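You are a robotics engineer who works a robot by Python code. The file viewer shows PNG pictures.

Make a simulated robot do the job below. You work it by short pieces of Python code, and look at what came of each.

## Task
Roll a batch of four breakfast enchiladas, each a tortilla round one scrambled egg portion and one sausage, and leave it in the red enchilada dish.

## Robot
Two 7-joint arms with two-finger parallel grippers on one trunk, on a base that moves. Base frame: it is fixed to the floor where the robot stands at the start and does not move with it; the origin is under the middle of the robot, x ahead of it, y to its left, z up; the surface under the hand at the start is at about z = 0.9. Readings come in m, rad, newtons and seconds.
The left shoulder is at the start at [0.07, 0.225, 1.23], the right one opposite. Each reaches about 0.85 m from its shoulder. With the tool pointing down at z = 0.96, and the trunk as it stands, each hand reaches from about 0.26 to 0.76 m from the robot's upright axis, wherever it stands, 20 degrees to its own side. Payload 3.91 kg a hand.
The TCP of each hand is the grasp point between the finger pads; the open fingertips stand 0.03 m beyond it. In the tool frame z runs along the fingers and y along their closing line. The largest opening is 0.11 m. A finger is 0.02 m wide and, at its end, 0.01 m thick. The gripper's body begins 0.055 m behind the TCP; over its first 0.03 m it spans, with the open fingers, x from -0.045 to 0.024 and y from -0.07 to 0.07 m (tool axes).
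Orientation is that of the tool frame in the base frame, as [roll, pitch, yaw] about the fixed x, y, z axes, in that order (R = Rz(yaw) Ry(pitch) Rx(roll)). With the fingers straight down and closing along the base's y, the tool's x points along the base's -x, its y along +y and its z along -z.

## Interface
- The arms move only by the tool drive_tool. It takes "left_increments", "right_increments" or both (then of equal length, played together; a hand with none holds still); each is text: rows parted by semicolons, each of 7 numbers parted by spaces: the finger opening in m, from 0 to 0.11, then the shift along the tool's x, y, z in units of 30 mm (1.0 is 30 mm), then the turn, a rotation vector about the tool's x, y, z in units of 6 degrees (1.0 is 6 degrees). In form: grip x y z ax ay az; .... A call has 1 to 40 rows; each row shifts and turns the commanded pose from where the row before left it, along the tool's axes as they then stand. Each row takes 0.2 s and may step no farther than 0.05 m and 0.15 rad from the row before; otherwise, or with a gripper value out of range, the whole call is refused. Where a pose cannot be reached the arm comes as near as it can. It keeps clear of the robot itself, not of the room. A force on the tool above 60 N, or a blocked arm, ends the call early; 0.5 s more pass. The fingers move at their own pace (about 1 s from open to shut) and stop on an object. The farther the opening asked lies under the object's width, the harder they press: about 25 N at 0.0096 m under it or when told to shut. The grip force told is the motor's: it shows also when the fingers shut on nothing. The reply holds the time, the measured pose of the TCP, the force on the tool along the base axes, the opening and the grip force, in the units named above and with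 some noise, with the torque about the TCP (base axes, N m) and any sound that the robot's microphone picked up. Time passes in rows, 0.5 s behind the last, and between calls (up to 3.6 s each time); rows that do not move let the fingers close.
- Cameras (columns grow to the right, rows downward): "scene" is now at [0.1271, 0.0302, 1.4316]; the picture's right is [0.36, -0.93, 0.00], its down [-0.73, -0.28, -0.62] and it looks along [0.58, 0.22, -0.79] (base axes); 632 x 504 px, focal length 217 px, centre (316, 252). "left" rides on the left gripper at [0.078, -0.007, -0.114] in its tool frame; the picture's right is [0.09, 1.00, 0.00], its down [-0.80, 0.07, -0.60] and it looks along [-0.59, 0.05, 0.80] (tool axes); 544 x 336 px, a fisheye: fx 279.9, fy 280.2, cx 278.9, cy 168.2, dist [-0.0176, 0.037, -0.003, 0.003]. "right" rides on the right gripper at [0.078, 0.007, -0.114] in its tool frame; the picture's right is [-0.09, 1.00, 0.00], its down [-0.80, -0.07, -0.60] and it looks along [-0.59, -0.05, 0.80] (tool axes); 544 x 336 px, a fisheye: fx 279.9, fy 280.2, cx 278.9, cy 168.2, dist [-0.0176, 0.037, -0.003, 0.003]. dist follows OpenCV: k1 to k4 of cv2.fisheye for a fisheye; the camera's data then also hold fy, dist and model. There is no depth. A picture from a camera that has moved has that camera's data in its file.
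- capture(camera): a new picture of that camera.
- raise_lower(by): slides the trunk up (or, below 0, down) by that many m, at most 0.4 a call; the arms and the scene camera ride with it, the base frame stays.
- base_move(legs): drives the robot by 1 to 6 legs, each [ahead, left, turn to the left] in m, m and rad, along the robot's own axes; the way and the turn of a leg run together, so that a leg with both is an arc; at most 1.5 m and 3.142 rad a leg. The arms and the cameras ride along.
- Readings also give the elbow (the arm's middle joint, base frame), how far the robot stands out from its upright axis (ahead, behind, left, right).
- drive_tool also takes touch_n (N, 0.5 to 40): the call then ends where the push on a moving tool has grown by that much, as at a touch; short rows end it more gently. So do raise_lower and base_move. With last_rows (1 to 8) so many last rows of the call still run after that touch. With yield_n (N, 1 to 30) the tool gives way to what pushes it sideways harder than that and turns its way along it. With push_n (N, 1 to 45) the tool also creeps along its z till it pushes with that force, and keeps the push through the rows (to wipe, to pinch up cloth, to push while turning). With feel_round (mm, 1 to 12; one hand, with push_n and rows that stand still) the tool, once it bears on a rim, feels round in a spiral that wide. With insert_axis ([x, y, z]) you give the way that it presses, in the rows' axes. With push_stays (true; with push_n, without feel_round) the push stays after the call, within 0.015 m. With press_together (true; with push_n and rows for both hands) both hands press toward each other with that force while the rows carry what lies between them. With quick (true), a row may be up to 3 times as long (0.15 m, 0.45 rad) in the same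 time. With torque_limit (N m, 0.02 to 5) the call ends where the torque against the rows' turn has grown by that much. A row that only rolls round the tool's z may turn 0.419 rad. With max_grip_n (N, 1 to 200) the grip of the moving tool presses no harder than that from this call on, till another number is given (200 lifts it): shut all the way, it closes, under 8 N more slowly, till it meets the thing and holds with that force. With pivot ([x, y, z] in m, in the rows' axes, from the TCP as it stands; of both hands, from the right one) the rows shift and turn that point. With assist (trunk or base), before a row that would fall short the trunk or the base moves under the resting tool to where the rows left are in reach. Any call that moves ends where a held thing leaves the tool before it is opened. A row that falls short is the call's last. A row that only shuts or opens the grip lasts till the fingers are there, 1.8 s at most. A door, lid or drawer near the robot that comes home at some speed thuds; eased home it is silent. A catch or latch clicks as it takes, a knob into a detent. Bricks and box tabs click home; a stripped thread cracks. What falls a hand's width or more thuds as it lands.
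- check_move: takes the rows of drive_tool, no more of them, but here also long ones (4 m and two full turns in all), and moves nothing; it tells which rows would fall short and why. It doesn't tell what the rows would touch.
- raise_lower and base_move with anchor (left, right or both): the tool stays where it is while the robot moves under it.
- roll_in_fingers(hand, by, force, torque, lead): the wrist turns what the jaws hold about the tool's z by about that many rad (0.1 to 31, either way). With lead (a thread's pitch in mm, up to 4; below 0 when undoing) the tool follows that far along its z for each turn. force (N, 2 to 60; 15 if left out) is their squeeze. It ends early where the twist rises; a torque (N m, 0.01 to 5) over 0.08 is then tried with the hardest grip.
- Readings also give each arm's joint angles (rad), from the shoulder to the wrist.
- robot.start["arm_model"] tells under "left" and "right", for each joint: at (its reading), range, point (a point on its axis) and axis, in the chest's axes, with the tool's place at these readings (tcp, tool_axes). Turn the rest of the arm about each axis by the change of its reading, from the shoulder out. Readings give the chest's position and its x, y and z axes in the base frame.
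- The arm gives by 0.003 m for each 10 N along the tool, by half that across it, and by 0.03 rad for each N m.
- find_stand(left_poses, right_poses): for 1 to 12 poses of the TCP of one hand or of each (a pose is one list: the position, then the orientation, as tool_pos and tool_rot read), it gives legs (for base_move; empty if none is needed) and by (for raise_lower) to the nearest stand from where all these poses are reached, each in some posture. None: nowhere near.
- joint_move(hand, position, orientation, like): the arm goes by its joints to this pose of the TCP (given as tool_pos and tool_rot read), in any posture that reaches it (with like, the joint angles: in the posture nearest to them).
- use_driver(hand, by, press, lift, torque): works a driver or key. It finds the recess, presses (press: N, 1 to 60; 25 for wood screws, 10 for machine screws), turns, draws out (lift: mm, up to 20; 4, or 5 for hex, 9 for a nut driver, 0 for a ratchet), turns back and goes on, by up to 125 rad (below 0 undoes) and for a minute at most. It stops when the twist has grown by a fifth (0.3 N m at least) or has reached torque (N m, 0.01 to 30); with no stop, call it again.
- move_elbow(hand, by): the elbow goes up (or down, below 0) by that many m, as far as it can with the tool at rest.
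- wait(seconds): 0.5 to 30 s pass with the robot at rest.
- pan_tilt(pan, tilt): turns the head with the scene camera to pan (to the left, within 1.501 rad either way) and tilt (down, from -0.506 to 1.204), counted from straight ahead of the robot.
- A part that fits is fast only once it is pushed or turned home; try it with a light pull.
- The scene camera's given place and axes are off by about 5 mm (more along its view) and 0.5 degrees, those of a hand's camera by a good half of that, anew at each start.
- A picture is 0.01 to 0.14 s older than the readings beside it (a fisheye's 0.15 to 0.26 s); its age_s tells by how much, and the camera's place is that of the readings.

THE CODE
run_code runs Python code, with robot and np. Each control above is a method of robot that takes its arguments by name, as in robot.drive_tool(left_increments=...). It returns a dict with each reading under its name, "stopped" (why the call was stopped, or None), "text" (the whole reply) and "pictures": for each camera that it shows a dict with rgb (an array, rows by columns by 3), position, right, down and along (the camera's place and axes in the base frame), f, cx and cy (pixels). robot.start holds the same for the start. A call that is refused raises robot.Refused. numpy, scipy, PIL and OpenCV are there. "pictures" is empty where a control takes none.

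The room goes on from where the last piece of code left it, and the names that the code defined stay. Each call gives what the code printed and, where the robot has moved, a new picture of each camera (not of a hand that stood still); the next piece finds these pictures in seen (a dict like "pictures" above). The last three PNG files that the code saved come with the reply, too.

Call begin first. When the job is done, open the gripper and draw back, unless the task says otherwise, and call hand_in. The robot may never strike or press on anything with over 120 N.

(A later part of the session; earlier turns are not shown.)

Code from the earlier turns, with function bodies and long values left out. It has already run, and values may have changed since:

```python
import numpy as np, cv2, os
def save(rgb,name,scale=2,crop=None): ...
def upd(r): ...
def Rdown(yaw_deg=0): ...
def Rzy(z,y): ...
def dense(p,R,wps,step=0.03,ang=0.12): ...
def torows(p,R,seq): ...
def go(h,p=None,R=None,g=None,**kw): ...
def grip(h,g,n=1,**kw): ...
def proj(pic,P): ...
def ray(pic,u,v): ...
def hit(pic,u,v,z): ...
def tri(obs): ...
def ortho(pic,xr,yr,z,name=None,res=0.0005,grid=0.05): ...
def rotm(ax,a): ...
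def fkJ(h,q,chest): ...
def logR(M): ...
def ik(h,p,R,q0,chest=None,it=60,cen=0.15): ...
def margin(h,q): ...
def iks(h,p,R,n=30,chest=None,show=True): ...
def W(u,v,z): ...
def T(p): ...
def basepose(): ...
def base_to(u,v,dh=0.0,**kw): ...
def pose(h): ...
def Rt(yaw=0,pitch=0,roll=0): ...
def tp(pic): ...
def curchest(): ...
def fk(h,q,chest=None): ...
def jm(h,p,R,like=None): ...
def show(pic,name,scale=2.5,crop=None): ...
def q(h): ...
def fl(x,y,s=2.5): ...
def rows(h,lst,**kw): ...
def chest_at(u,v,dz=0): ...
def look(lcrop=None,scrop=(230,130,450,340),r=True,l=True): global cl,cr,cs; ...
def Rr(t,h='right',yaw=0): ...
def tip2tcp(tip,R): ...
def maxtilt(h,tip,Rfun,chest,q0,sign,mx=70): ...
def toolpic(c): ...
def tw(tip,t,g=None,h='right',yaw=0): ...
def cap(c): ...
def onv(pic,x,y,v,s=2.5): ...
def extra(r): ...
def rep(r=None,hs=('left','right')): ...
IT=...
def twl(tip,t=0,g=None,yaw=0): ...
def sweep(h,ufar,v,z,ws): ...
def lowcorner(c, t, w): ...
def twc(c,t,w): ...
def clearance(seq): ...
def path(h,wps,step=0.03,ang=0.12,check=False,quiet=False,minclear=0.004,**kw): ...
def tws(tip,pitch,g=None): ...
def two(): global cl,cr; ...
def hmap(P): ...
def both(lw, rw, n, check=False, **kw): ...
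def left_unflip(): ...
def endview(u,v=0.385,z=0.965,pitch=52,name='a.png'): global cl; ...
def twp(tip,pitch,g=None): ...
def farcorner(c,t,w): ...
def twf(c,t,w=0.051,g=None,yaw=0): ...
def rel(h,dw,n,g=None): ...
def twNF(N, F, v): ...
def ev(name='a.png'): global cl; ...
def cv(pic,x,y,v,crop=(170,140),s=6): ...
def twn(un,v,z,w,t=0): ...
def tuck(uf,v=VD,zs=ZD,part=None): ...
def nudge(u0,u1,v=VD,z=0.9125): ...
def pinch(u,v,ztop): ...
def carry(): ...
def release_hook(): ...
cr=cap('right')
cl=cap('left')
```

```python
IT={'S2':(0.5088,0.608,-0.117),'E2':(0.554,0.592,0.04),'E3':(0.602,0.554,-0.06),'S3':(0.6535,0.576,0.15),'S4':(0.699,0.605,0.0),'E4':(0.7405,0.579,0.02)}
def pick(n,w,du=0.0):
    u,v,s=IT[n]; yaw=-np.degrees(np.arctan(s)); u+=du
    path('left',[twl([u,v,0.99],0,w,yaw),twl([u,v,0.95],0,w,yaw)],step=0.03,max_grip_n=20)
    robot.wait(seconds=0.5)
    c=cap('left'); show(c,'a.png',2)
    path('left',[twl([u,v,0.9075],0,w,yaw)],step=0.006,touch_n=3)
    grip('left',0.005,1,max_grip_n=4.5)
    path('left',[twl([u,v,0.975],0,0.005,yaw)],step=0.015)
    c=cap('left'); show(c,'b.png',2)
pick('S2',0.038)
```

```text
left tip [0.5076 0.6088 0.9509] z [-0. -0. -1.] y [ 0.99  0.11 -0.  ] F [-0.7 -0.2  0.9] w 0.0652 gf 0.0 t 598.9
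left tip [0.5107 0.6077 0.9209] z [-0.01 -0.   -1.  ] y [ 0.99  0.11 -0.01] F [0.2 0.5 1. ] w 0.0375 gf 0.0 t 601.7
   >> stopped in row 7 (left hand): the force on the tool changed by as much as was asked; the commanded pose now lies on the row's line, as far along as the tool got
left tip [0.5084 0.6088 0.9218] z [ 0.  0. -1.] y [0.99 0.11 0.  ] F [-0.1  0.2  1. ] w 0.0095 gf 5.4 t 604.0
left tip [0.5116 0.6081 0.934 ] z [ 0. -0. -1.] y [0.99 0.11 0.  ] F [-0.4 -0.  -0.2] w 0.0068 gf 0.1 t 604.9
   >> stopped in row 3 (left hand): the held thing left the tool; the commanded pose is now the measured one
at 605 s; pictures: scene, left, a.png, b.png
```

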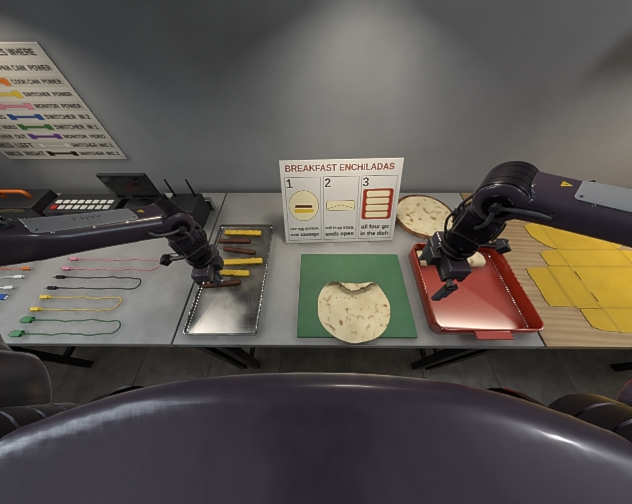

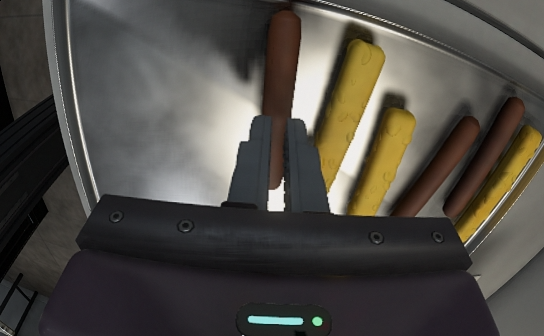

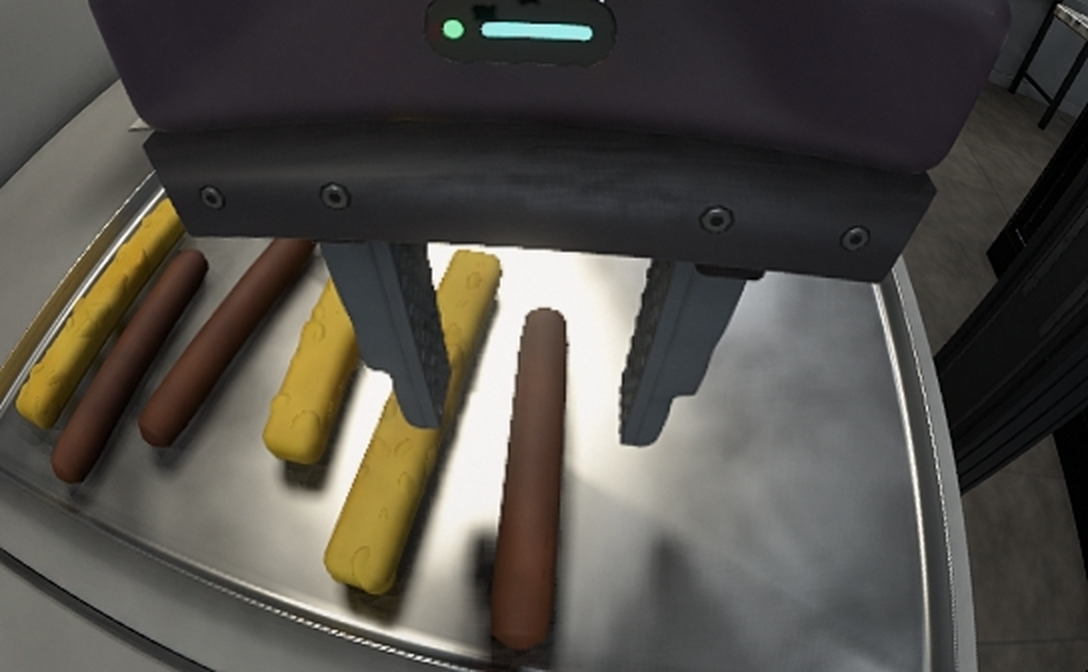

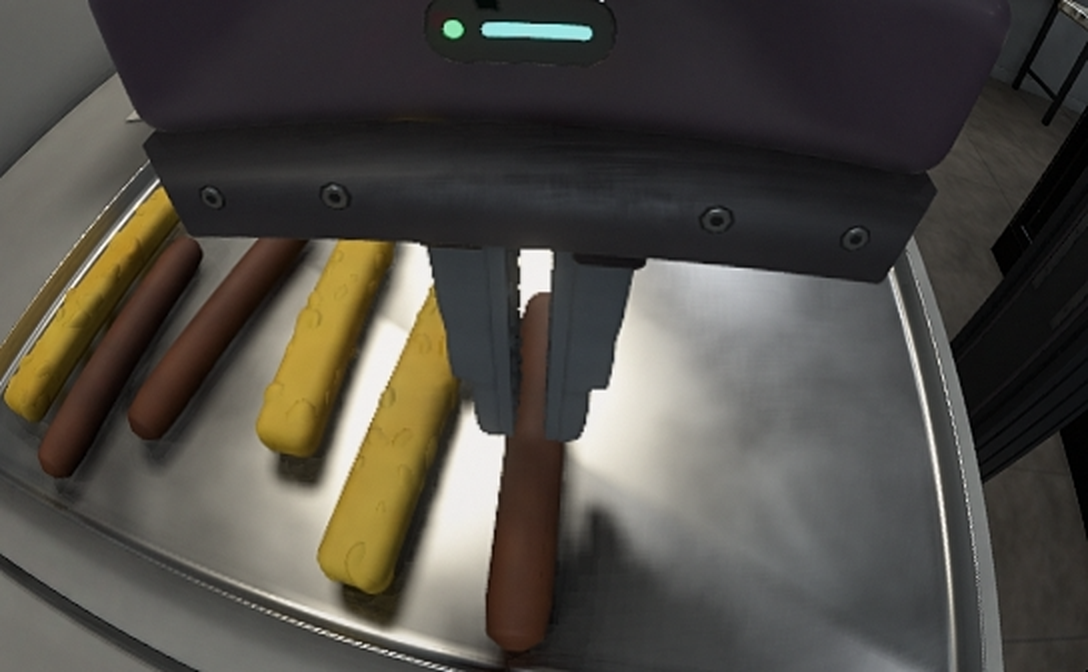

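```python
def pick(n,w,du=0.0):
    u,v,s=IT[n]; yaw=-np.degrees(np.arctan(s)); u+=du
    path('left',[twl([u,v,0.96],0,w,yaw)] if abs(pose('left')[0][0]-u)<0.02 and abs(pose('left')[0][1]-v)<0.02 else [twl([u,v,0.99],0,w,yaw),twl([u,v,0.96],0,w,yaw)],step=0.03,max_grip_n=200)
    r=grip('left',w,1)
    assert abs(r['left_gripper_width']-w)<0.003
    path('left',[twl([u,v,0.935],0,w,yaw)],step=0.015)
    c=cap('left'); show(c,'a.png',2)
    r=path('left',[twl([u,v,0.9070],0,w,yaw)],step=0.006,touch_n=3)
    z=pose('left')[0][2]-0.03
    assert z<0.9105, z
    grip('left',0.005,1,max_grip_n=4.5)
    path('left',[twl([u,v,0.975],0,0.005,yaw)],step=0.015)
    c=cap('left'); show(c,'b.png',2)
pick('S2',0.036)
```

```text
left tip [0.5068 0.6072 0.9592] z [ 0.01  0.   -1.  ] y [0.99 0.11 0.01] F [-0.2 -1.4  0.7] w 0.0359 gf 0.1 t 606.4
left tip [0.5067 0.6072 0.9593] z [ 0.01  0.   -1.  ] y [0.99 0.11 0.01] F [ 0.1  0.3 -0. ] w 0.0359 gf 0.1 t 606.7
left tip [0.5073 0.6094 0.9346] z [-0.01  0.   -1.  ] y [ 0.99  0.12 -0.01] F [ 0.7 -0.5 -0.1] w 0.0359 gf 0.0 t 607.5
left tip [0.5104 0.6073 0.9082] z [ 0.  0. -1.] y [0.99 0.11 0.  ] F [ 0.2  0.9 -0.4] w 0.0359 gf 0.1 t 609.1
left tip [0.5104 0.6073 0.9084] z [ 0.  0. -1.] y [0.99 0.11 0.  ] F [-0.1  0.2  0.6] w 0.0187 gf 4.9 t 612.3
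left tip [0.5079 0.6097 0.9765] z [ 0.  0. -1.] y [0.99 0.11 0.  ] F [-0.9 -0.  -1. ] w 0.0187 gf 5.4 t 613.8
at 614 s; pictures: scene, left, a.png, b.png
```

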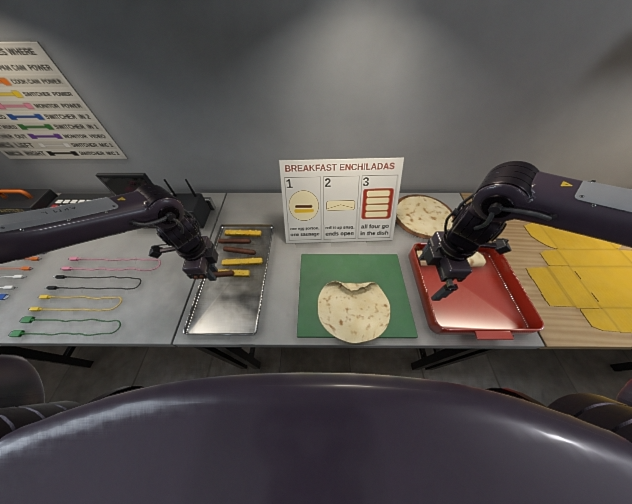

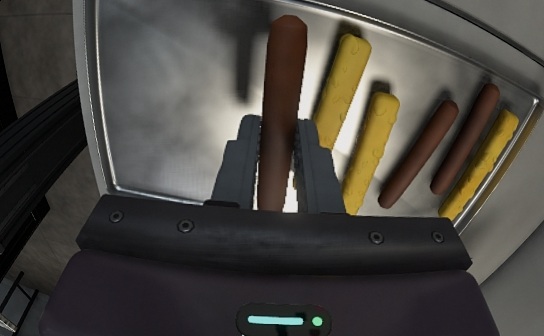

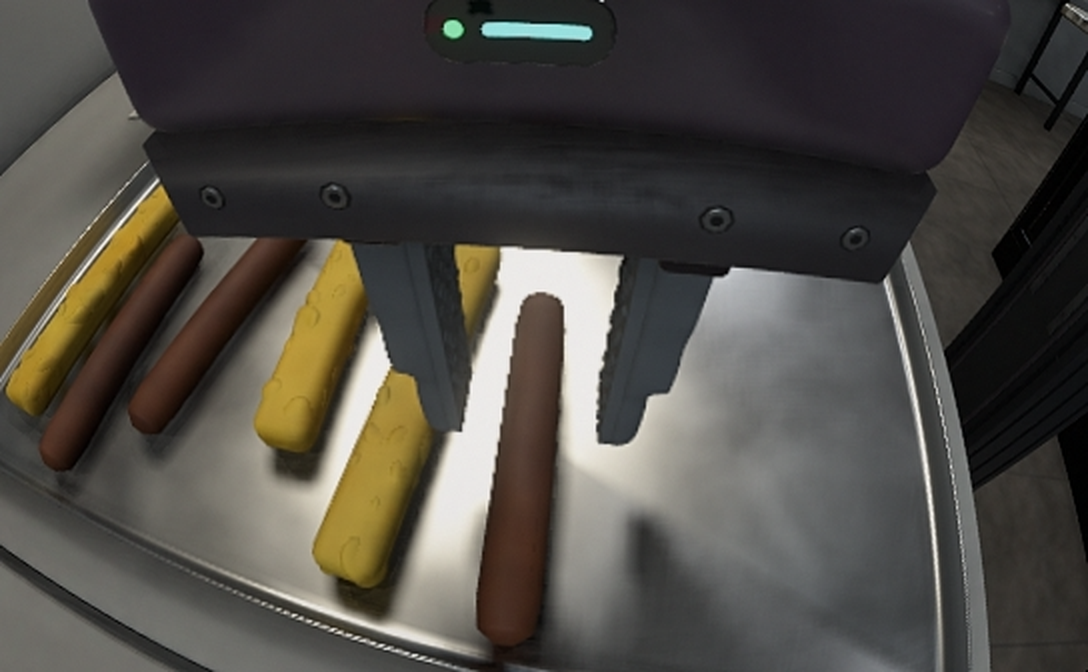

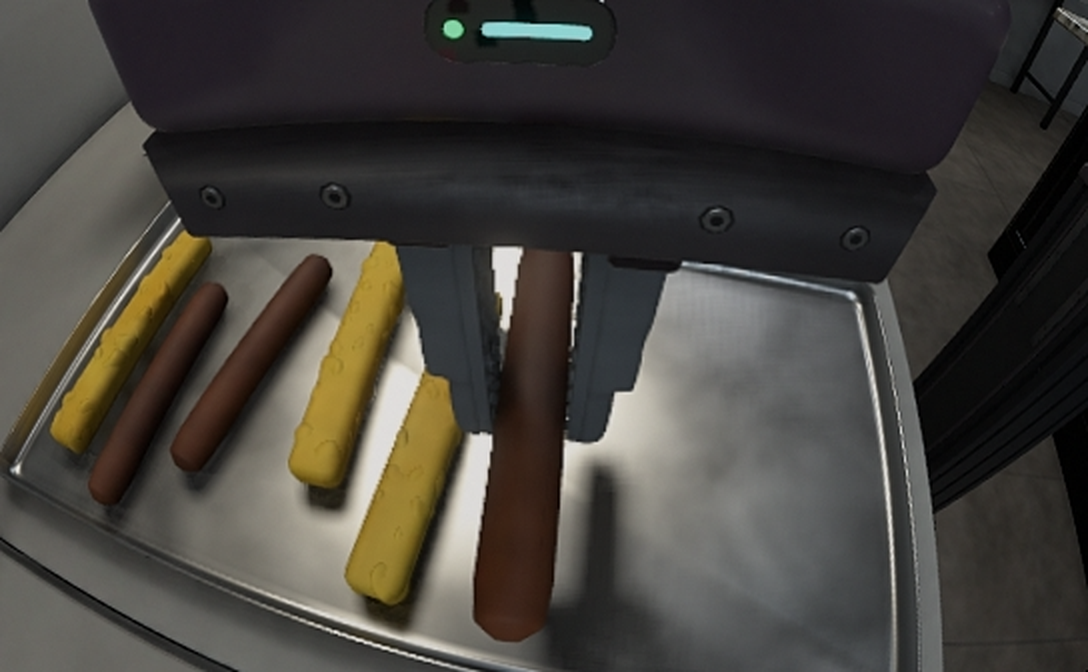

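```python
def place(u,v,z,wopen,push=None):
    path('left',[twl([u,0.45,0.985],0,0.005),twl([u,v,0.975],0,0.005),twl([u,v,0.94],0,0.005)],step=0.03)
    path('left',[twl([u,v,z],0,0.005)],step=0.006,touch_n=3)
    if push: path('left',[twl([push,v,z+0.0005],0,0.005)],step=0.004); u=push
    grip('left',wopen,1,max_grip_n=20)
    path('left',[twl([u,v,0.98],0,wopen)],step=0.015)
VC=0.162
place(0.451,VC,0.9185,0.028)
cl=cap('left'); ortho(cl,(0.30,0.56),(0.02,0.31),0.92,'c.png',res=0.0003,grid=0.01)
pick('E2',0.042)
```

```text
left tip [0.4531 0.1599 0.9401] z [ 0.   -0.01 -1.  ] y [1.   0.01 0.  ] F [-0.  -0.2 -1.1] w 0.0187 gf 4.8 t 618.4
left tip [0.451  0.1628 0.9192] z [-0.    0.01 -1.  ] y [ 1. -0. -0.] F [ 0.6  0.1 -1.3] w 0.0187 gf 5.1 t 619.7
left tip [0.4519 0.1612 0.9189] z [-0.    0.01 -1.  ] y [ 1. -0. -0.] F [-0.2  0.7  0.2] w 0.0277 gf 0.1 t 620.4
left tip [0.4497 0.1648 0.9812] z [-0. -0. -1.] y [ 1. -0. -0.] F [-0.2 -0.6 -0.8] w 0.0277 gf 0.1 t 621.9
left tip [0.5529 0.5908 0.9606] z [-0.  0. -1.] y [ 1.   -0.04 -0.  ] F [ 1.  -0.2  0.3] w 0.0419 gf 0.0 t 626.3
left tip [0.5526 0.5908 0.9607] z [-0.  0. -1.] y [ 1.   -0.04 -0.  ] F [ 0.1 -0.1 -0. ] w 0.0419 gf 0.1 t 626.6
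left tip [0.554  0.5921 0.9346] z [-0.  0. -1.] y [ 1.   -0.04 -0.  ] F [0.3 0.5 0. ] w 0.0419 gf 0.0 t 627.5
left tip [0.5548 0.5929 0.9239] z [ 0.01  0.   -1.  ] y [ 1.   -0.04  0.01] F [-0.1  0.2  0.3] w 0.0419 gf 0.0 t 628.8
   >> stopped in row 4 (left hand): the force on the tool changed by as much as was asked; the commanded pose now lies on the row's line, as far along as the tool got
Traceback (most recent call last):
  File "code111", line 11, in <module>
    pick('E2',0.042)
    ~~~~^^^^^^^^^^^^
  File "code110", line 11, in pick
    assert z<0.9105, z
           ^^^^^^^^
AssertionError: 0.9238999999999999
at 629 s; pictures: scene, left, c.png, a.png
```

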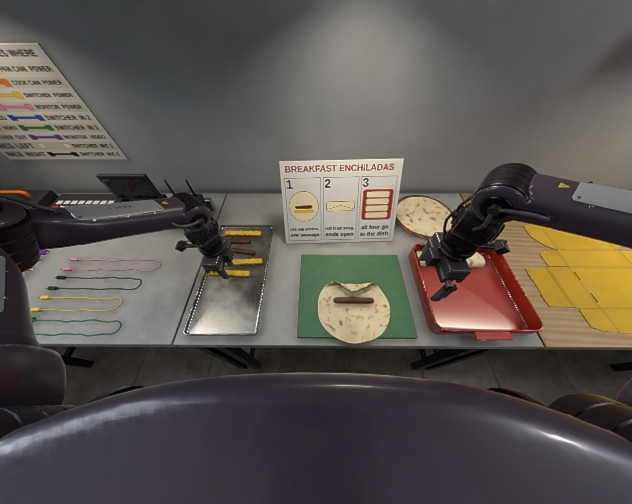

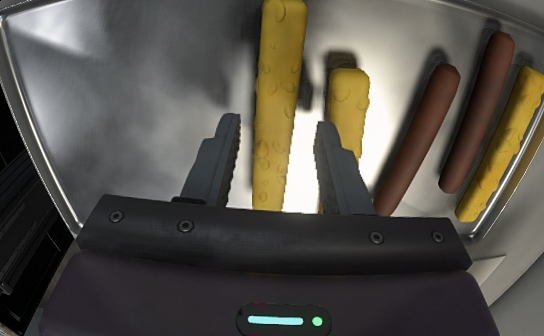

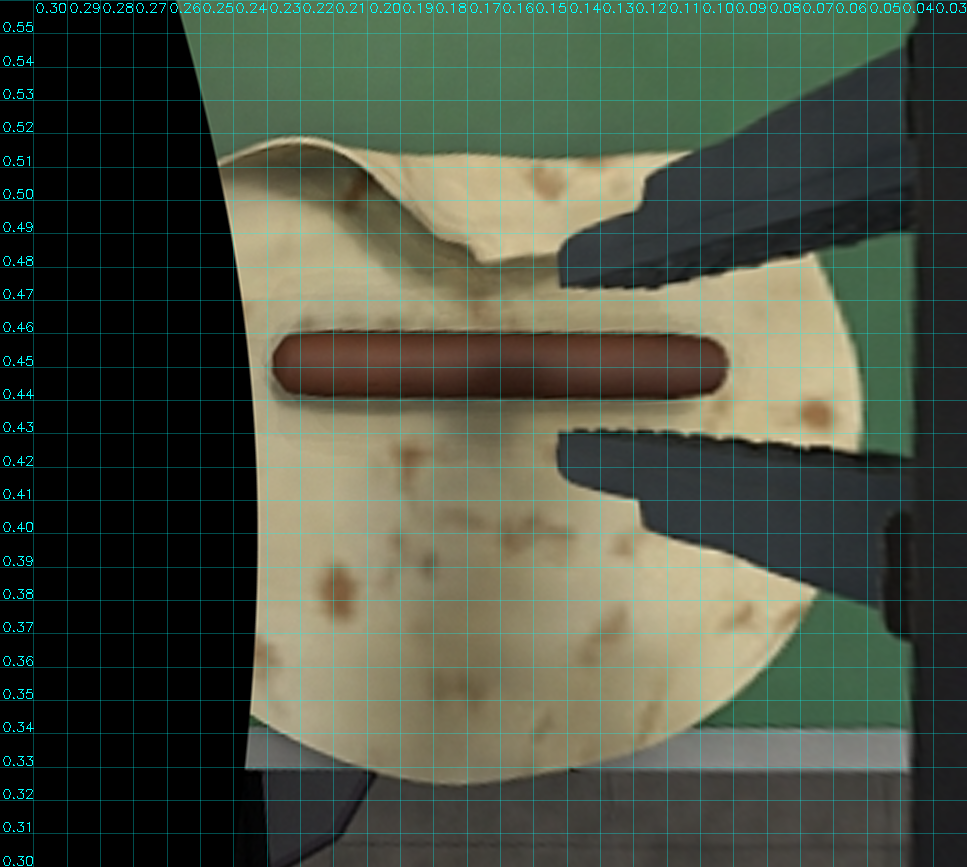

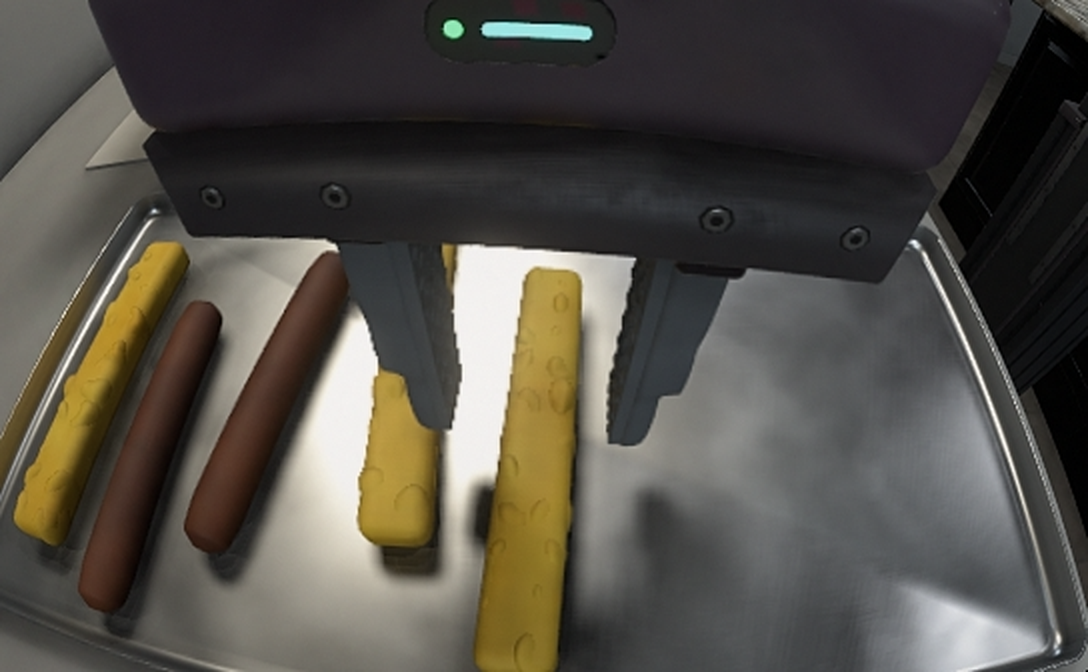

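```python
pick('E2',0.036,du=-0.003)
```

```text
left tip [0.5515 0.5916 0.9591] z [-0. -0. -1.] y [ 1.   -0.04 -0.  ] F [-0.9  0.4 -0.6] w 0.0359 gf 0.1 t 629.7
left tip [0.5511 0.5914 0.9591] z [-0. -0. -1.] y [ 1.   -0.04 -0.  ] F [ 0.5 -0.5  0.1] w 0.0359 gf 0.0 t 630.0
left tip [0.5521 0.5916 0.9361] z [-0.  0. -1.] y [ 1.   -0.04 -0.  ] F [-0.  -0.2  0.9] w 0.0359 gf 0.0 t 630.8
left tip [0.5501 0.5922 0.9061] z [ 0.  0. -1.] y [ 1.   -0.04  0.  ] F [-0.5 -0.3  0.3] w 0.0359 gf 0.1 t 632.3
left tip [0.55   0.5914 0.9063] z [ 0. -0. -1.] y [ 1.   -0.04  0.  ] F [-0.3  0.1  1. ] w 0.0268 gf 5.5 t 634.3
left tip [0.5499 0.5925 0.9751] z [ 0. -0. -1.] y [ 1.   -0.04  0.  ] F [0.1 0.2 0.2] w 0.0268 gf 4.4 t 635.8
at 636 s; pictures: scene, left, a.png, b.png
```

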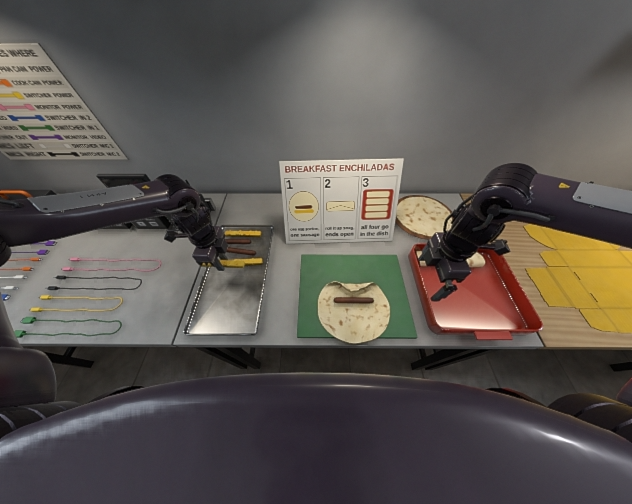

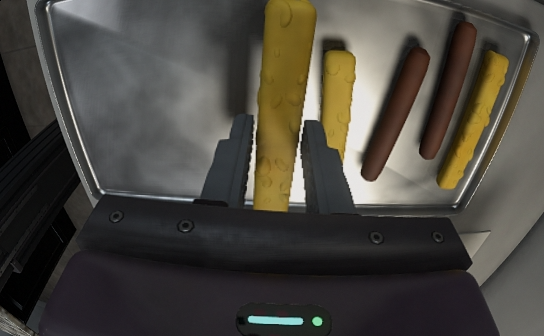

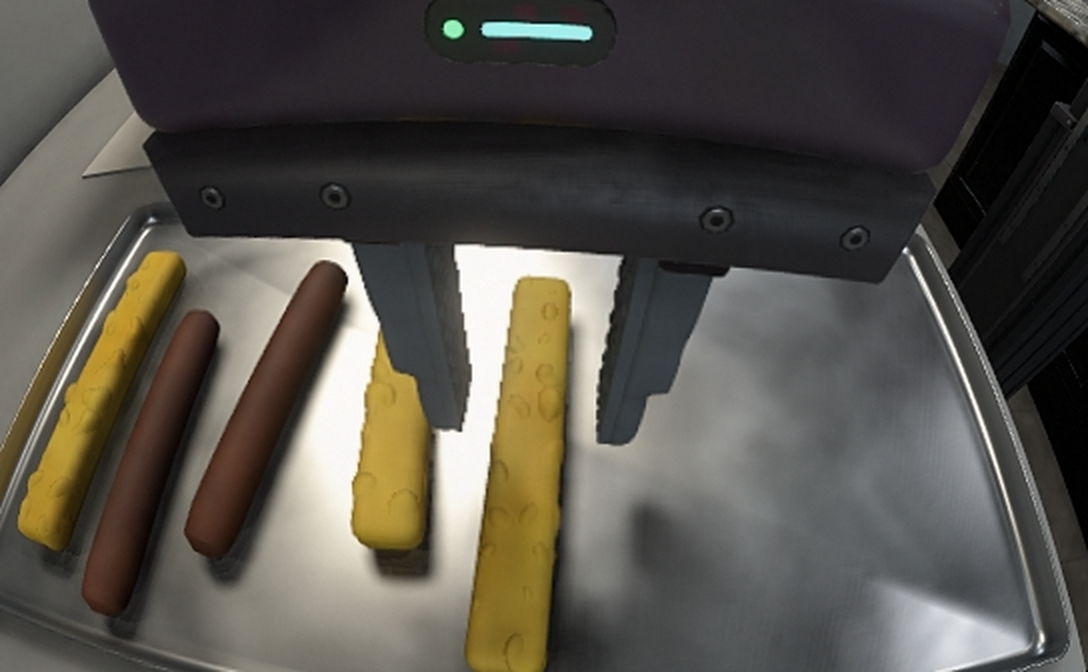

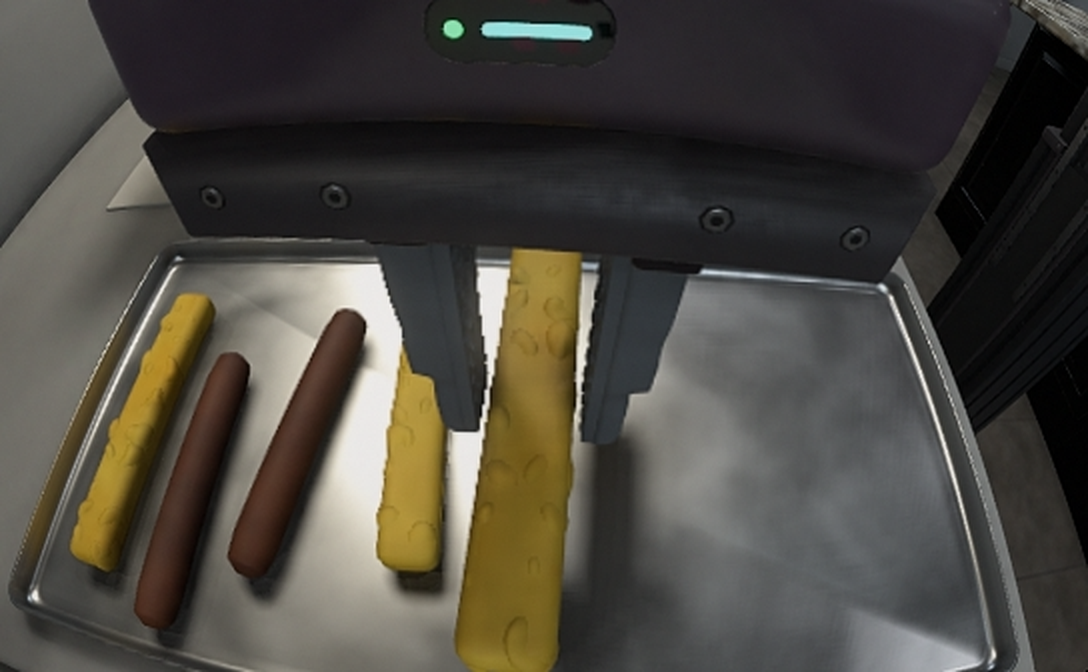

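```python
place(0.411,VC,0.9170,0.036,push=0.428)
path('right',[tw([0.46,-0.02,1.06],0,0.11)],step=0.045)
path('left',[twl([0.461,VC,0.98],0,0.11)],step=0.03,max_grip_n=200); grip('left',0.11,1)
cl=cap('left'); ortho(cl,(0.30,0.56),(0.02,0.31),0.922,'c.png',res=0.0003,grid=0.01)
```

```text
left tip [0.4091 0.1626 0.937 ] z [-0.  0. -1.] y [ 1.   -0.01 -0.  ] F [ 0.4  0.  -1.1] w 0.0268 gf 4.8 t 640.7
left tip [0.4114 0.1631 0.9189] z [ 0.  0. -1.] y [1. 0. 0.] F [-0.3 -0.6 -1.6] w 0.0268 gf 5.2 t 641.9
left tip [0.4276 0.1625 0.9175] z [ 0.  0. -1.] y [1.   0.01 0.  ] F [ 0.3 -0.3  0.1] w 0.0268 gf 5.4 t 643.4
left tip [0.4277 0.1622 0.9178] z [ 0.  0. -1.] y [1.   0.01 0.  ] F [-0.4  0.2 -0.1] w 0.0359 gf 0.0 t 644.1
left tip [0.4284 0.1617 0.9798] z [ 0.  0. -1.] y [ 1. -0.  0.] F [-0.   0.8 -0.2] w 0.0359 gf 0.1 t 645.5
right tip [ 0.4611 -0.0209  1.0598] z [ 0. -0. -1.] y [-1. -0. -0.] F [-0.1 -0.1 -0.5] w 0.1096 gf 0.0 t 645.9
left tip [0.4608 0.1623 0.9804] z [ 0. -0. -1.] y [ 1. -0.  0.] F [0.6 0.5 0. ] w 0.1098 gf 0.1 t 646.9
left tip [0.4614 0.1615 0.9802] z [ 0. -0. -1.] y [ 1. -0.  0.] F [ 0.3 -0.4 -0.3] w 0.1098 gf 0.0 t 647.2
at 647 s; pictures: scene, right, left, c.png
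```

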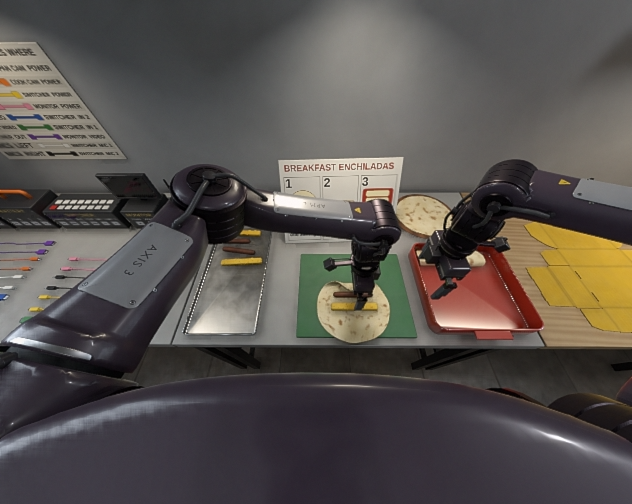

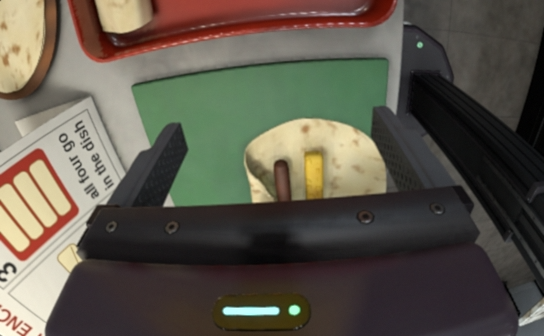

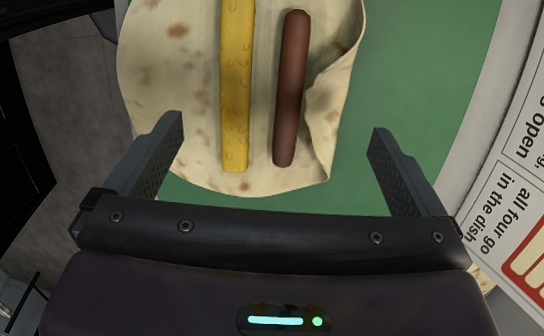

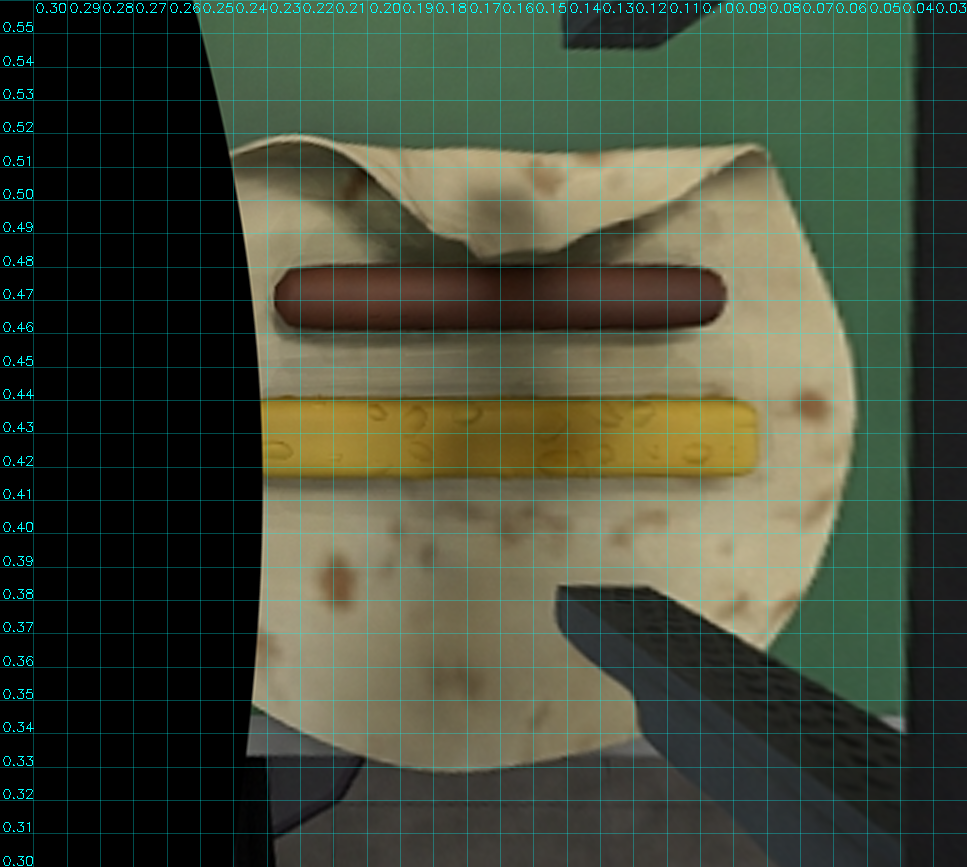

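```python
path('left',[([0.47,0.385,1.03],Rt(-90,35),0.11)],step=0.045)
endview(0.47,0.385,0.965,52,'a.png')
UF=0.519
path('right',[tw([UF-0.055,VC,1.0],0,0.11),tw([UF-0.055,VC,0.94],0,0.11)],step=0.04,max_grip_n=20)
path('right',[tw([UF-0.055,VC,0.917],0,0.11)],step=0.006)
sweep('right',UF,VC,0.917,[0.104,0.098,0.092,0.086,0.08,0.075,0.07,0.066])
robot.wait(seconds=0.5); ev('b.png'); cr=cap('right'); show(cr,'c.png',3.5,(130,110,480,336))
```

```text
left tip [0.4698 0.3688 1.0041] z [-0.   -0.58 -0.82] y [ 1. -0.  0.] F [-0.  -0.8  0.8] w 0.1098 gf 0.1 t 649.0
left tip [0.4701 0.362  0.9466] z [-0.   -0.79 -0.62] y [ 1.    0.   -0.01] F [-0.1 -1.2 -0.1] w 0.1098 gf 0.1 t 650.6
right tip [0.465  0.1603 0.9379] z [ 0.01 -0.   -1.  ] y [-1.    0.   -0.01] F [0.1 0.3 0.6] w 0.1096 gf 0.0 t 653.6
right tip [0.4633 0.1622 0.9183] z [-0.01 -0.   -1.  ] y [-1.    0.    0.01] F [0.5 0.6 0.7] w 0.1096 gf 0.2 t 654.9
right tip [0.4862 0.1621 0.9167] z [ 0.  0. -1.] y [-1.  0. -0.] F [-0.2 -0.1  0.3] w 0.066 gf 0.3 t 656.9
at 657 s; pictures: scene, right, left, a.png, b.png, c.png
```

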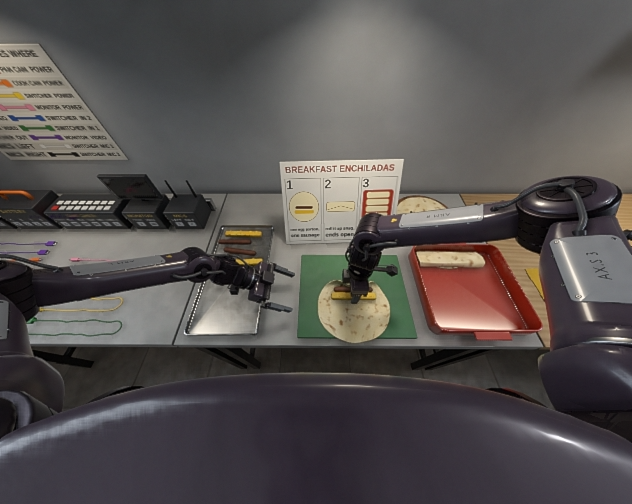

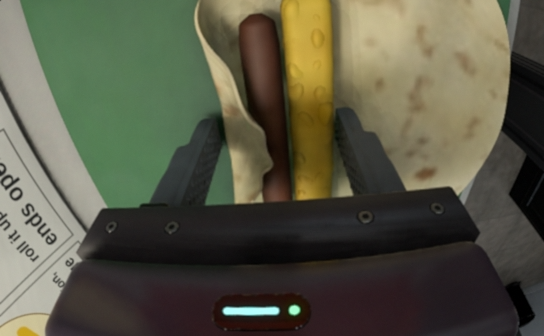

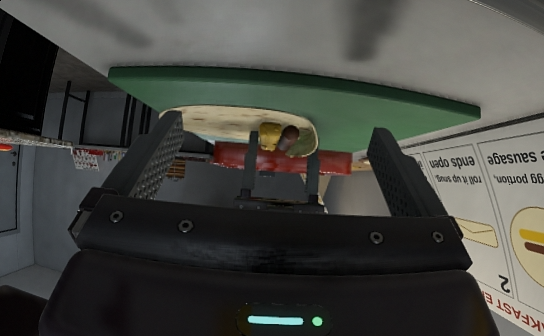

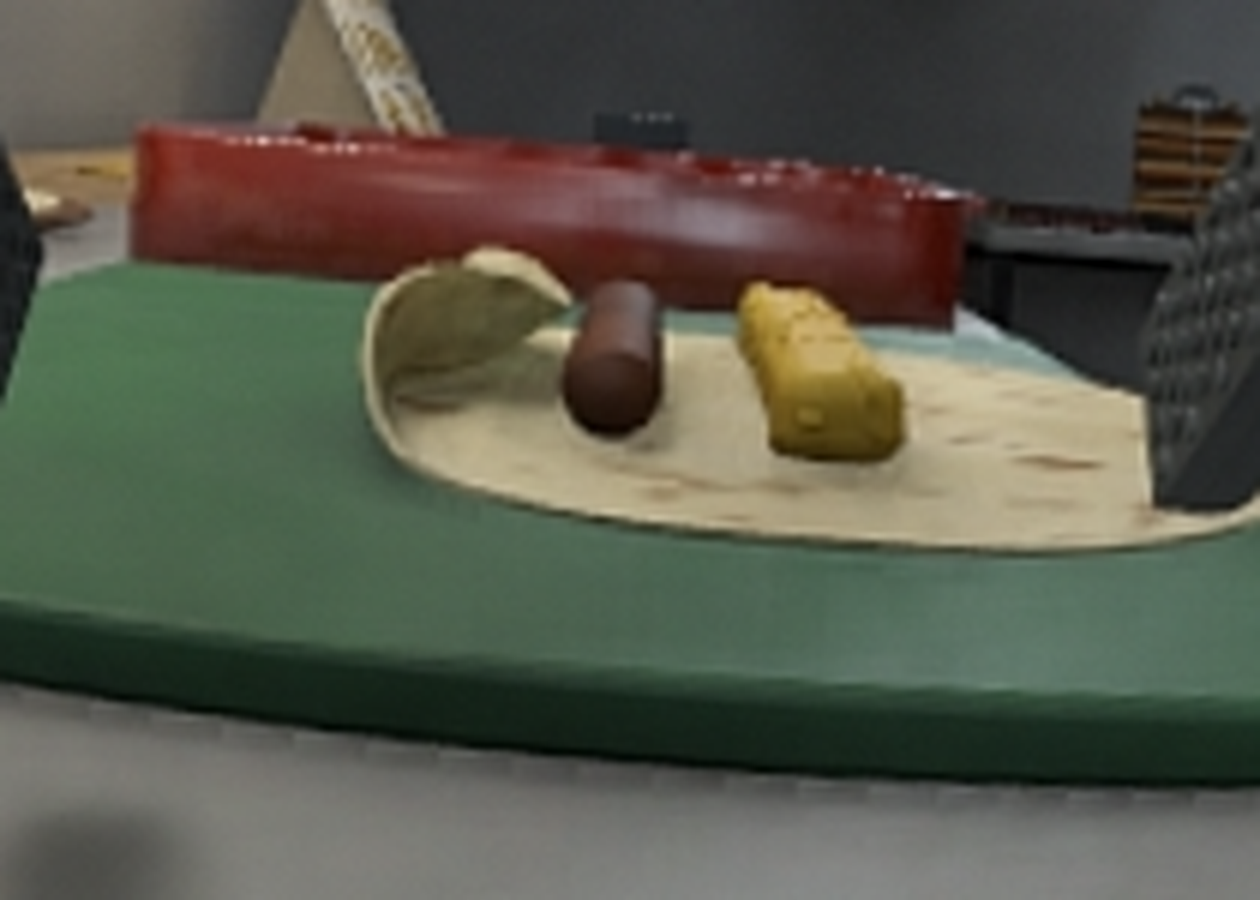

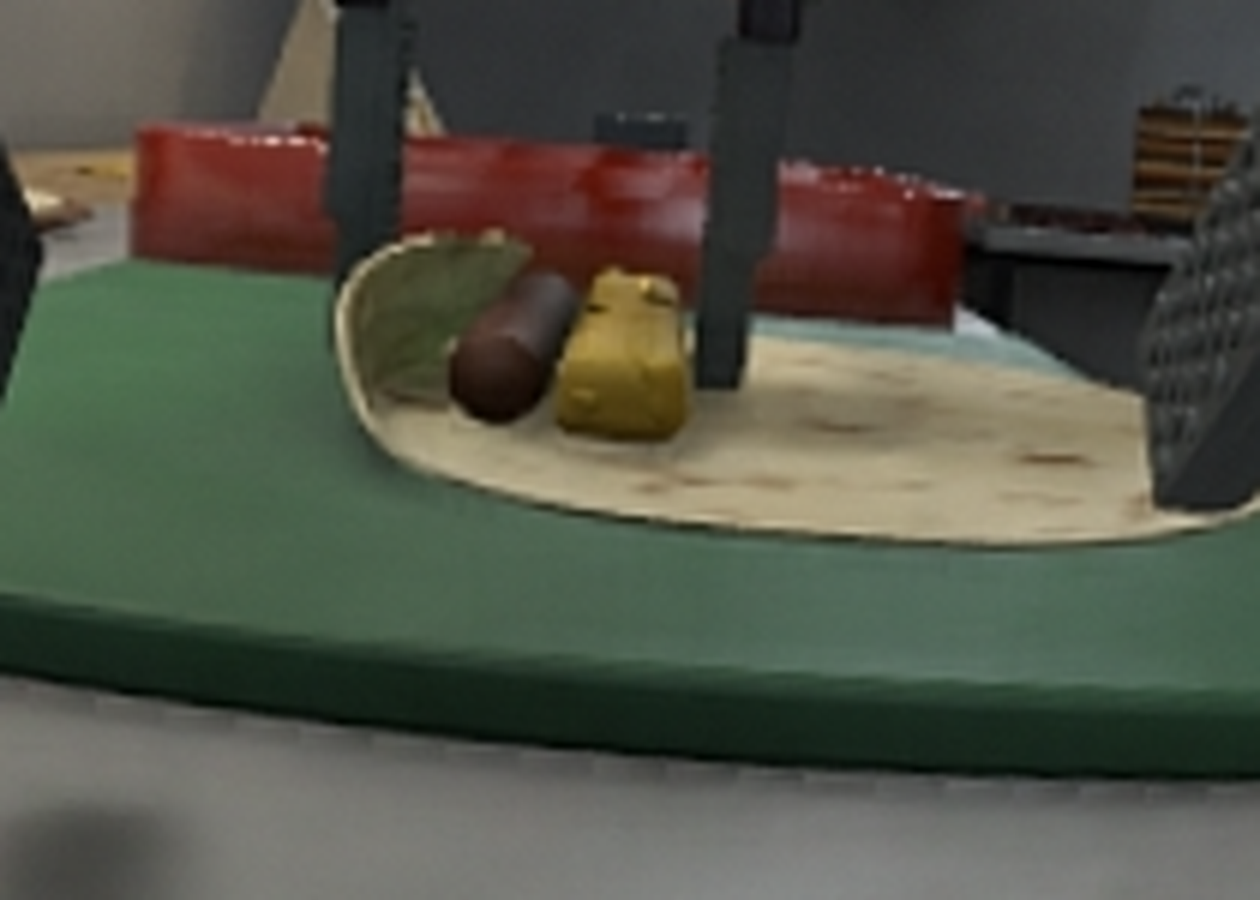

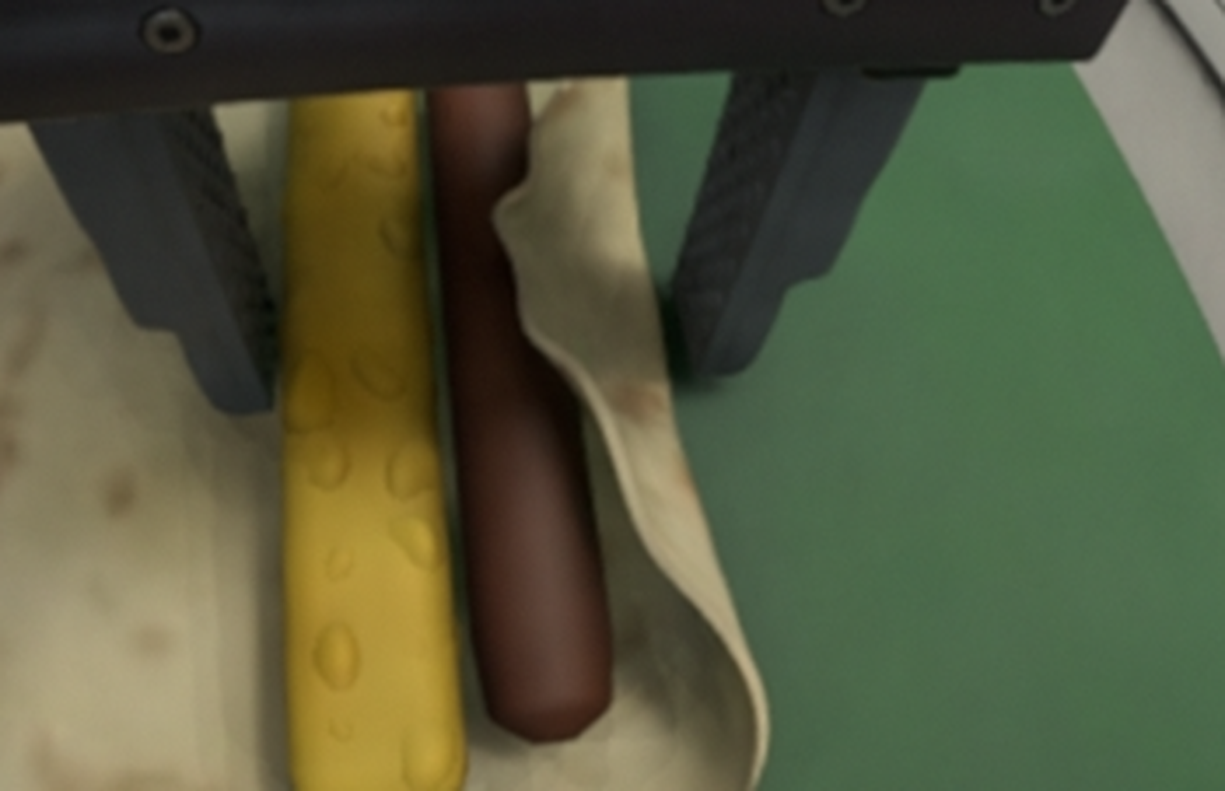

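```python
sweep('right',UF,VC,0.917,[0.063,0.063])
path('right',[tw([0.486,VC,0.917],0,0.072),tw([0.486,VC,0.917],0,0.072),tw([0.486,VC,0.98],0,0.075),tw([0.42,VC-0.02,1.0],0,0.11)],step=0.015)
base_to(-0.025,0.28)
path('right',[tw([0.37,VC-0.02,0.99],0,0.11)],step=0.03)
endview(0.44,0.385,0.965,52,'a.png')
cr=cap('right'); ortho(cr,(0.29,0.55),(0.02,0.31),0.912,'c.png',res=0.0003,grid=0.01)
```

```text
right tip [0.4861 0.1622 0.9173] z [ 0.  0. -1.] y [-1.  0. -0.] F [0.1 0.2 1. ] w 0.0633 gf 0.0 t 658.2
right tip [0.4219 0.1422 1.0013] z [-0. -0. -1.] y [-1. -0.  0.] F [0.6 0.4 0.2] w 0.1102 gf 0.0 t 661.6
base [-0.0274  0.2785  0.003 ] None
right tip [0.3723 0.1436 0.9894] z [-0.   -0.01 -1.  ] y [-1. -0.  0.] F [1.  0.1 0.6] w 0.1102 gf 0.0 t 663.9
left tip [0.4399 0.3598 0.9465] z [-0.   -0.79 -0.62] y [ 1. -0.  0.] F [ 0.5  0.3 -0.1] w 0.1098 gf 0.1 t 665.4
at 666 s; pictures: scene, right, left, a.png, c.png
```

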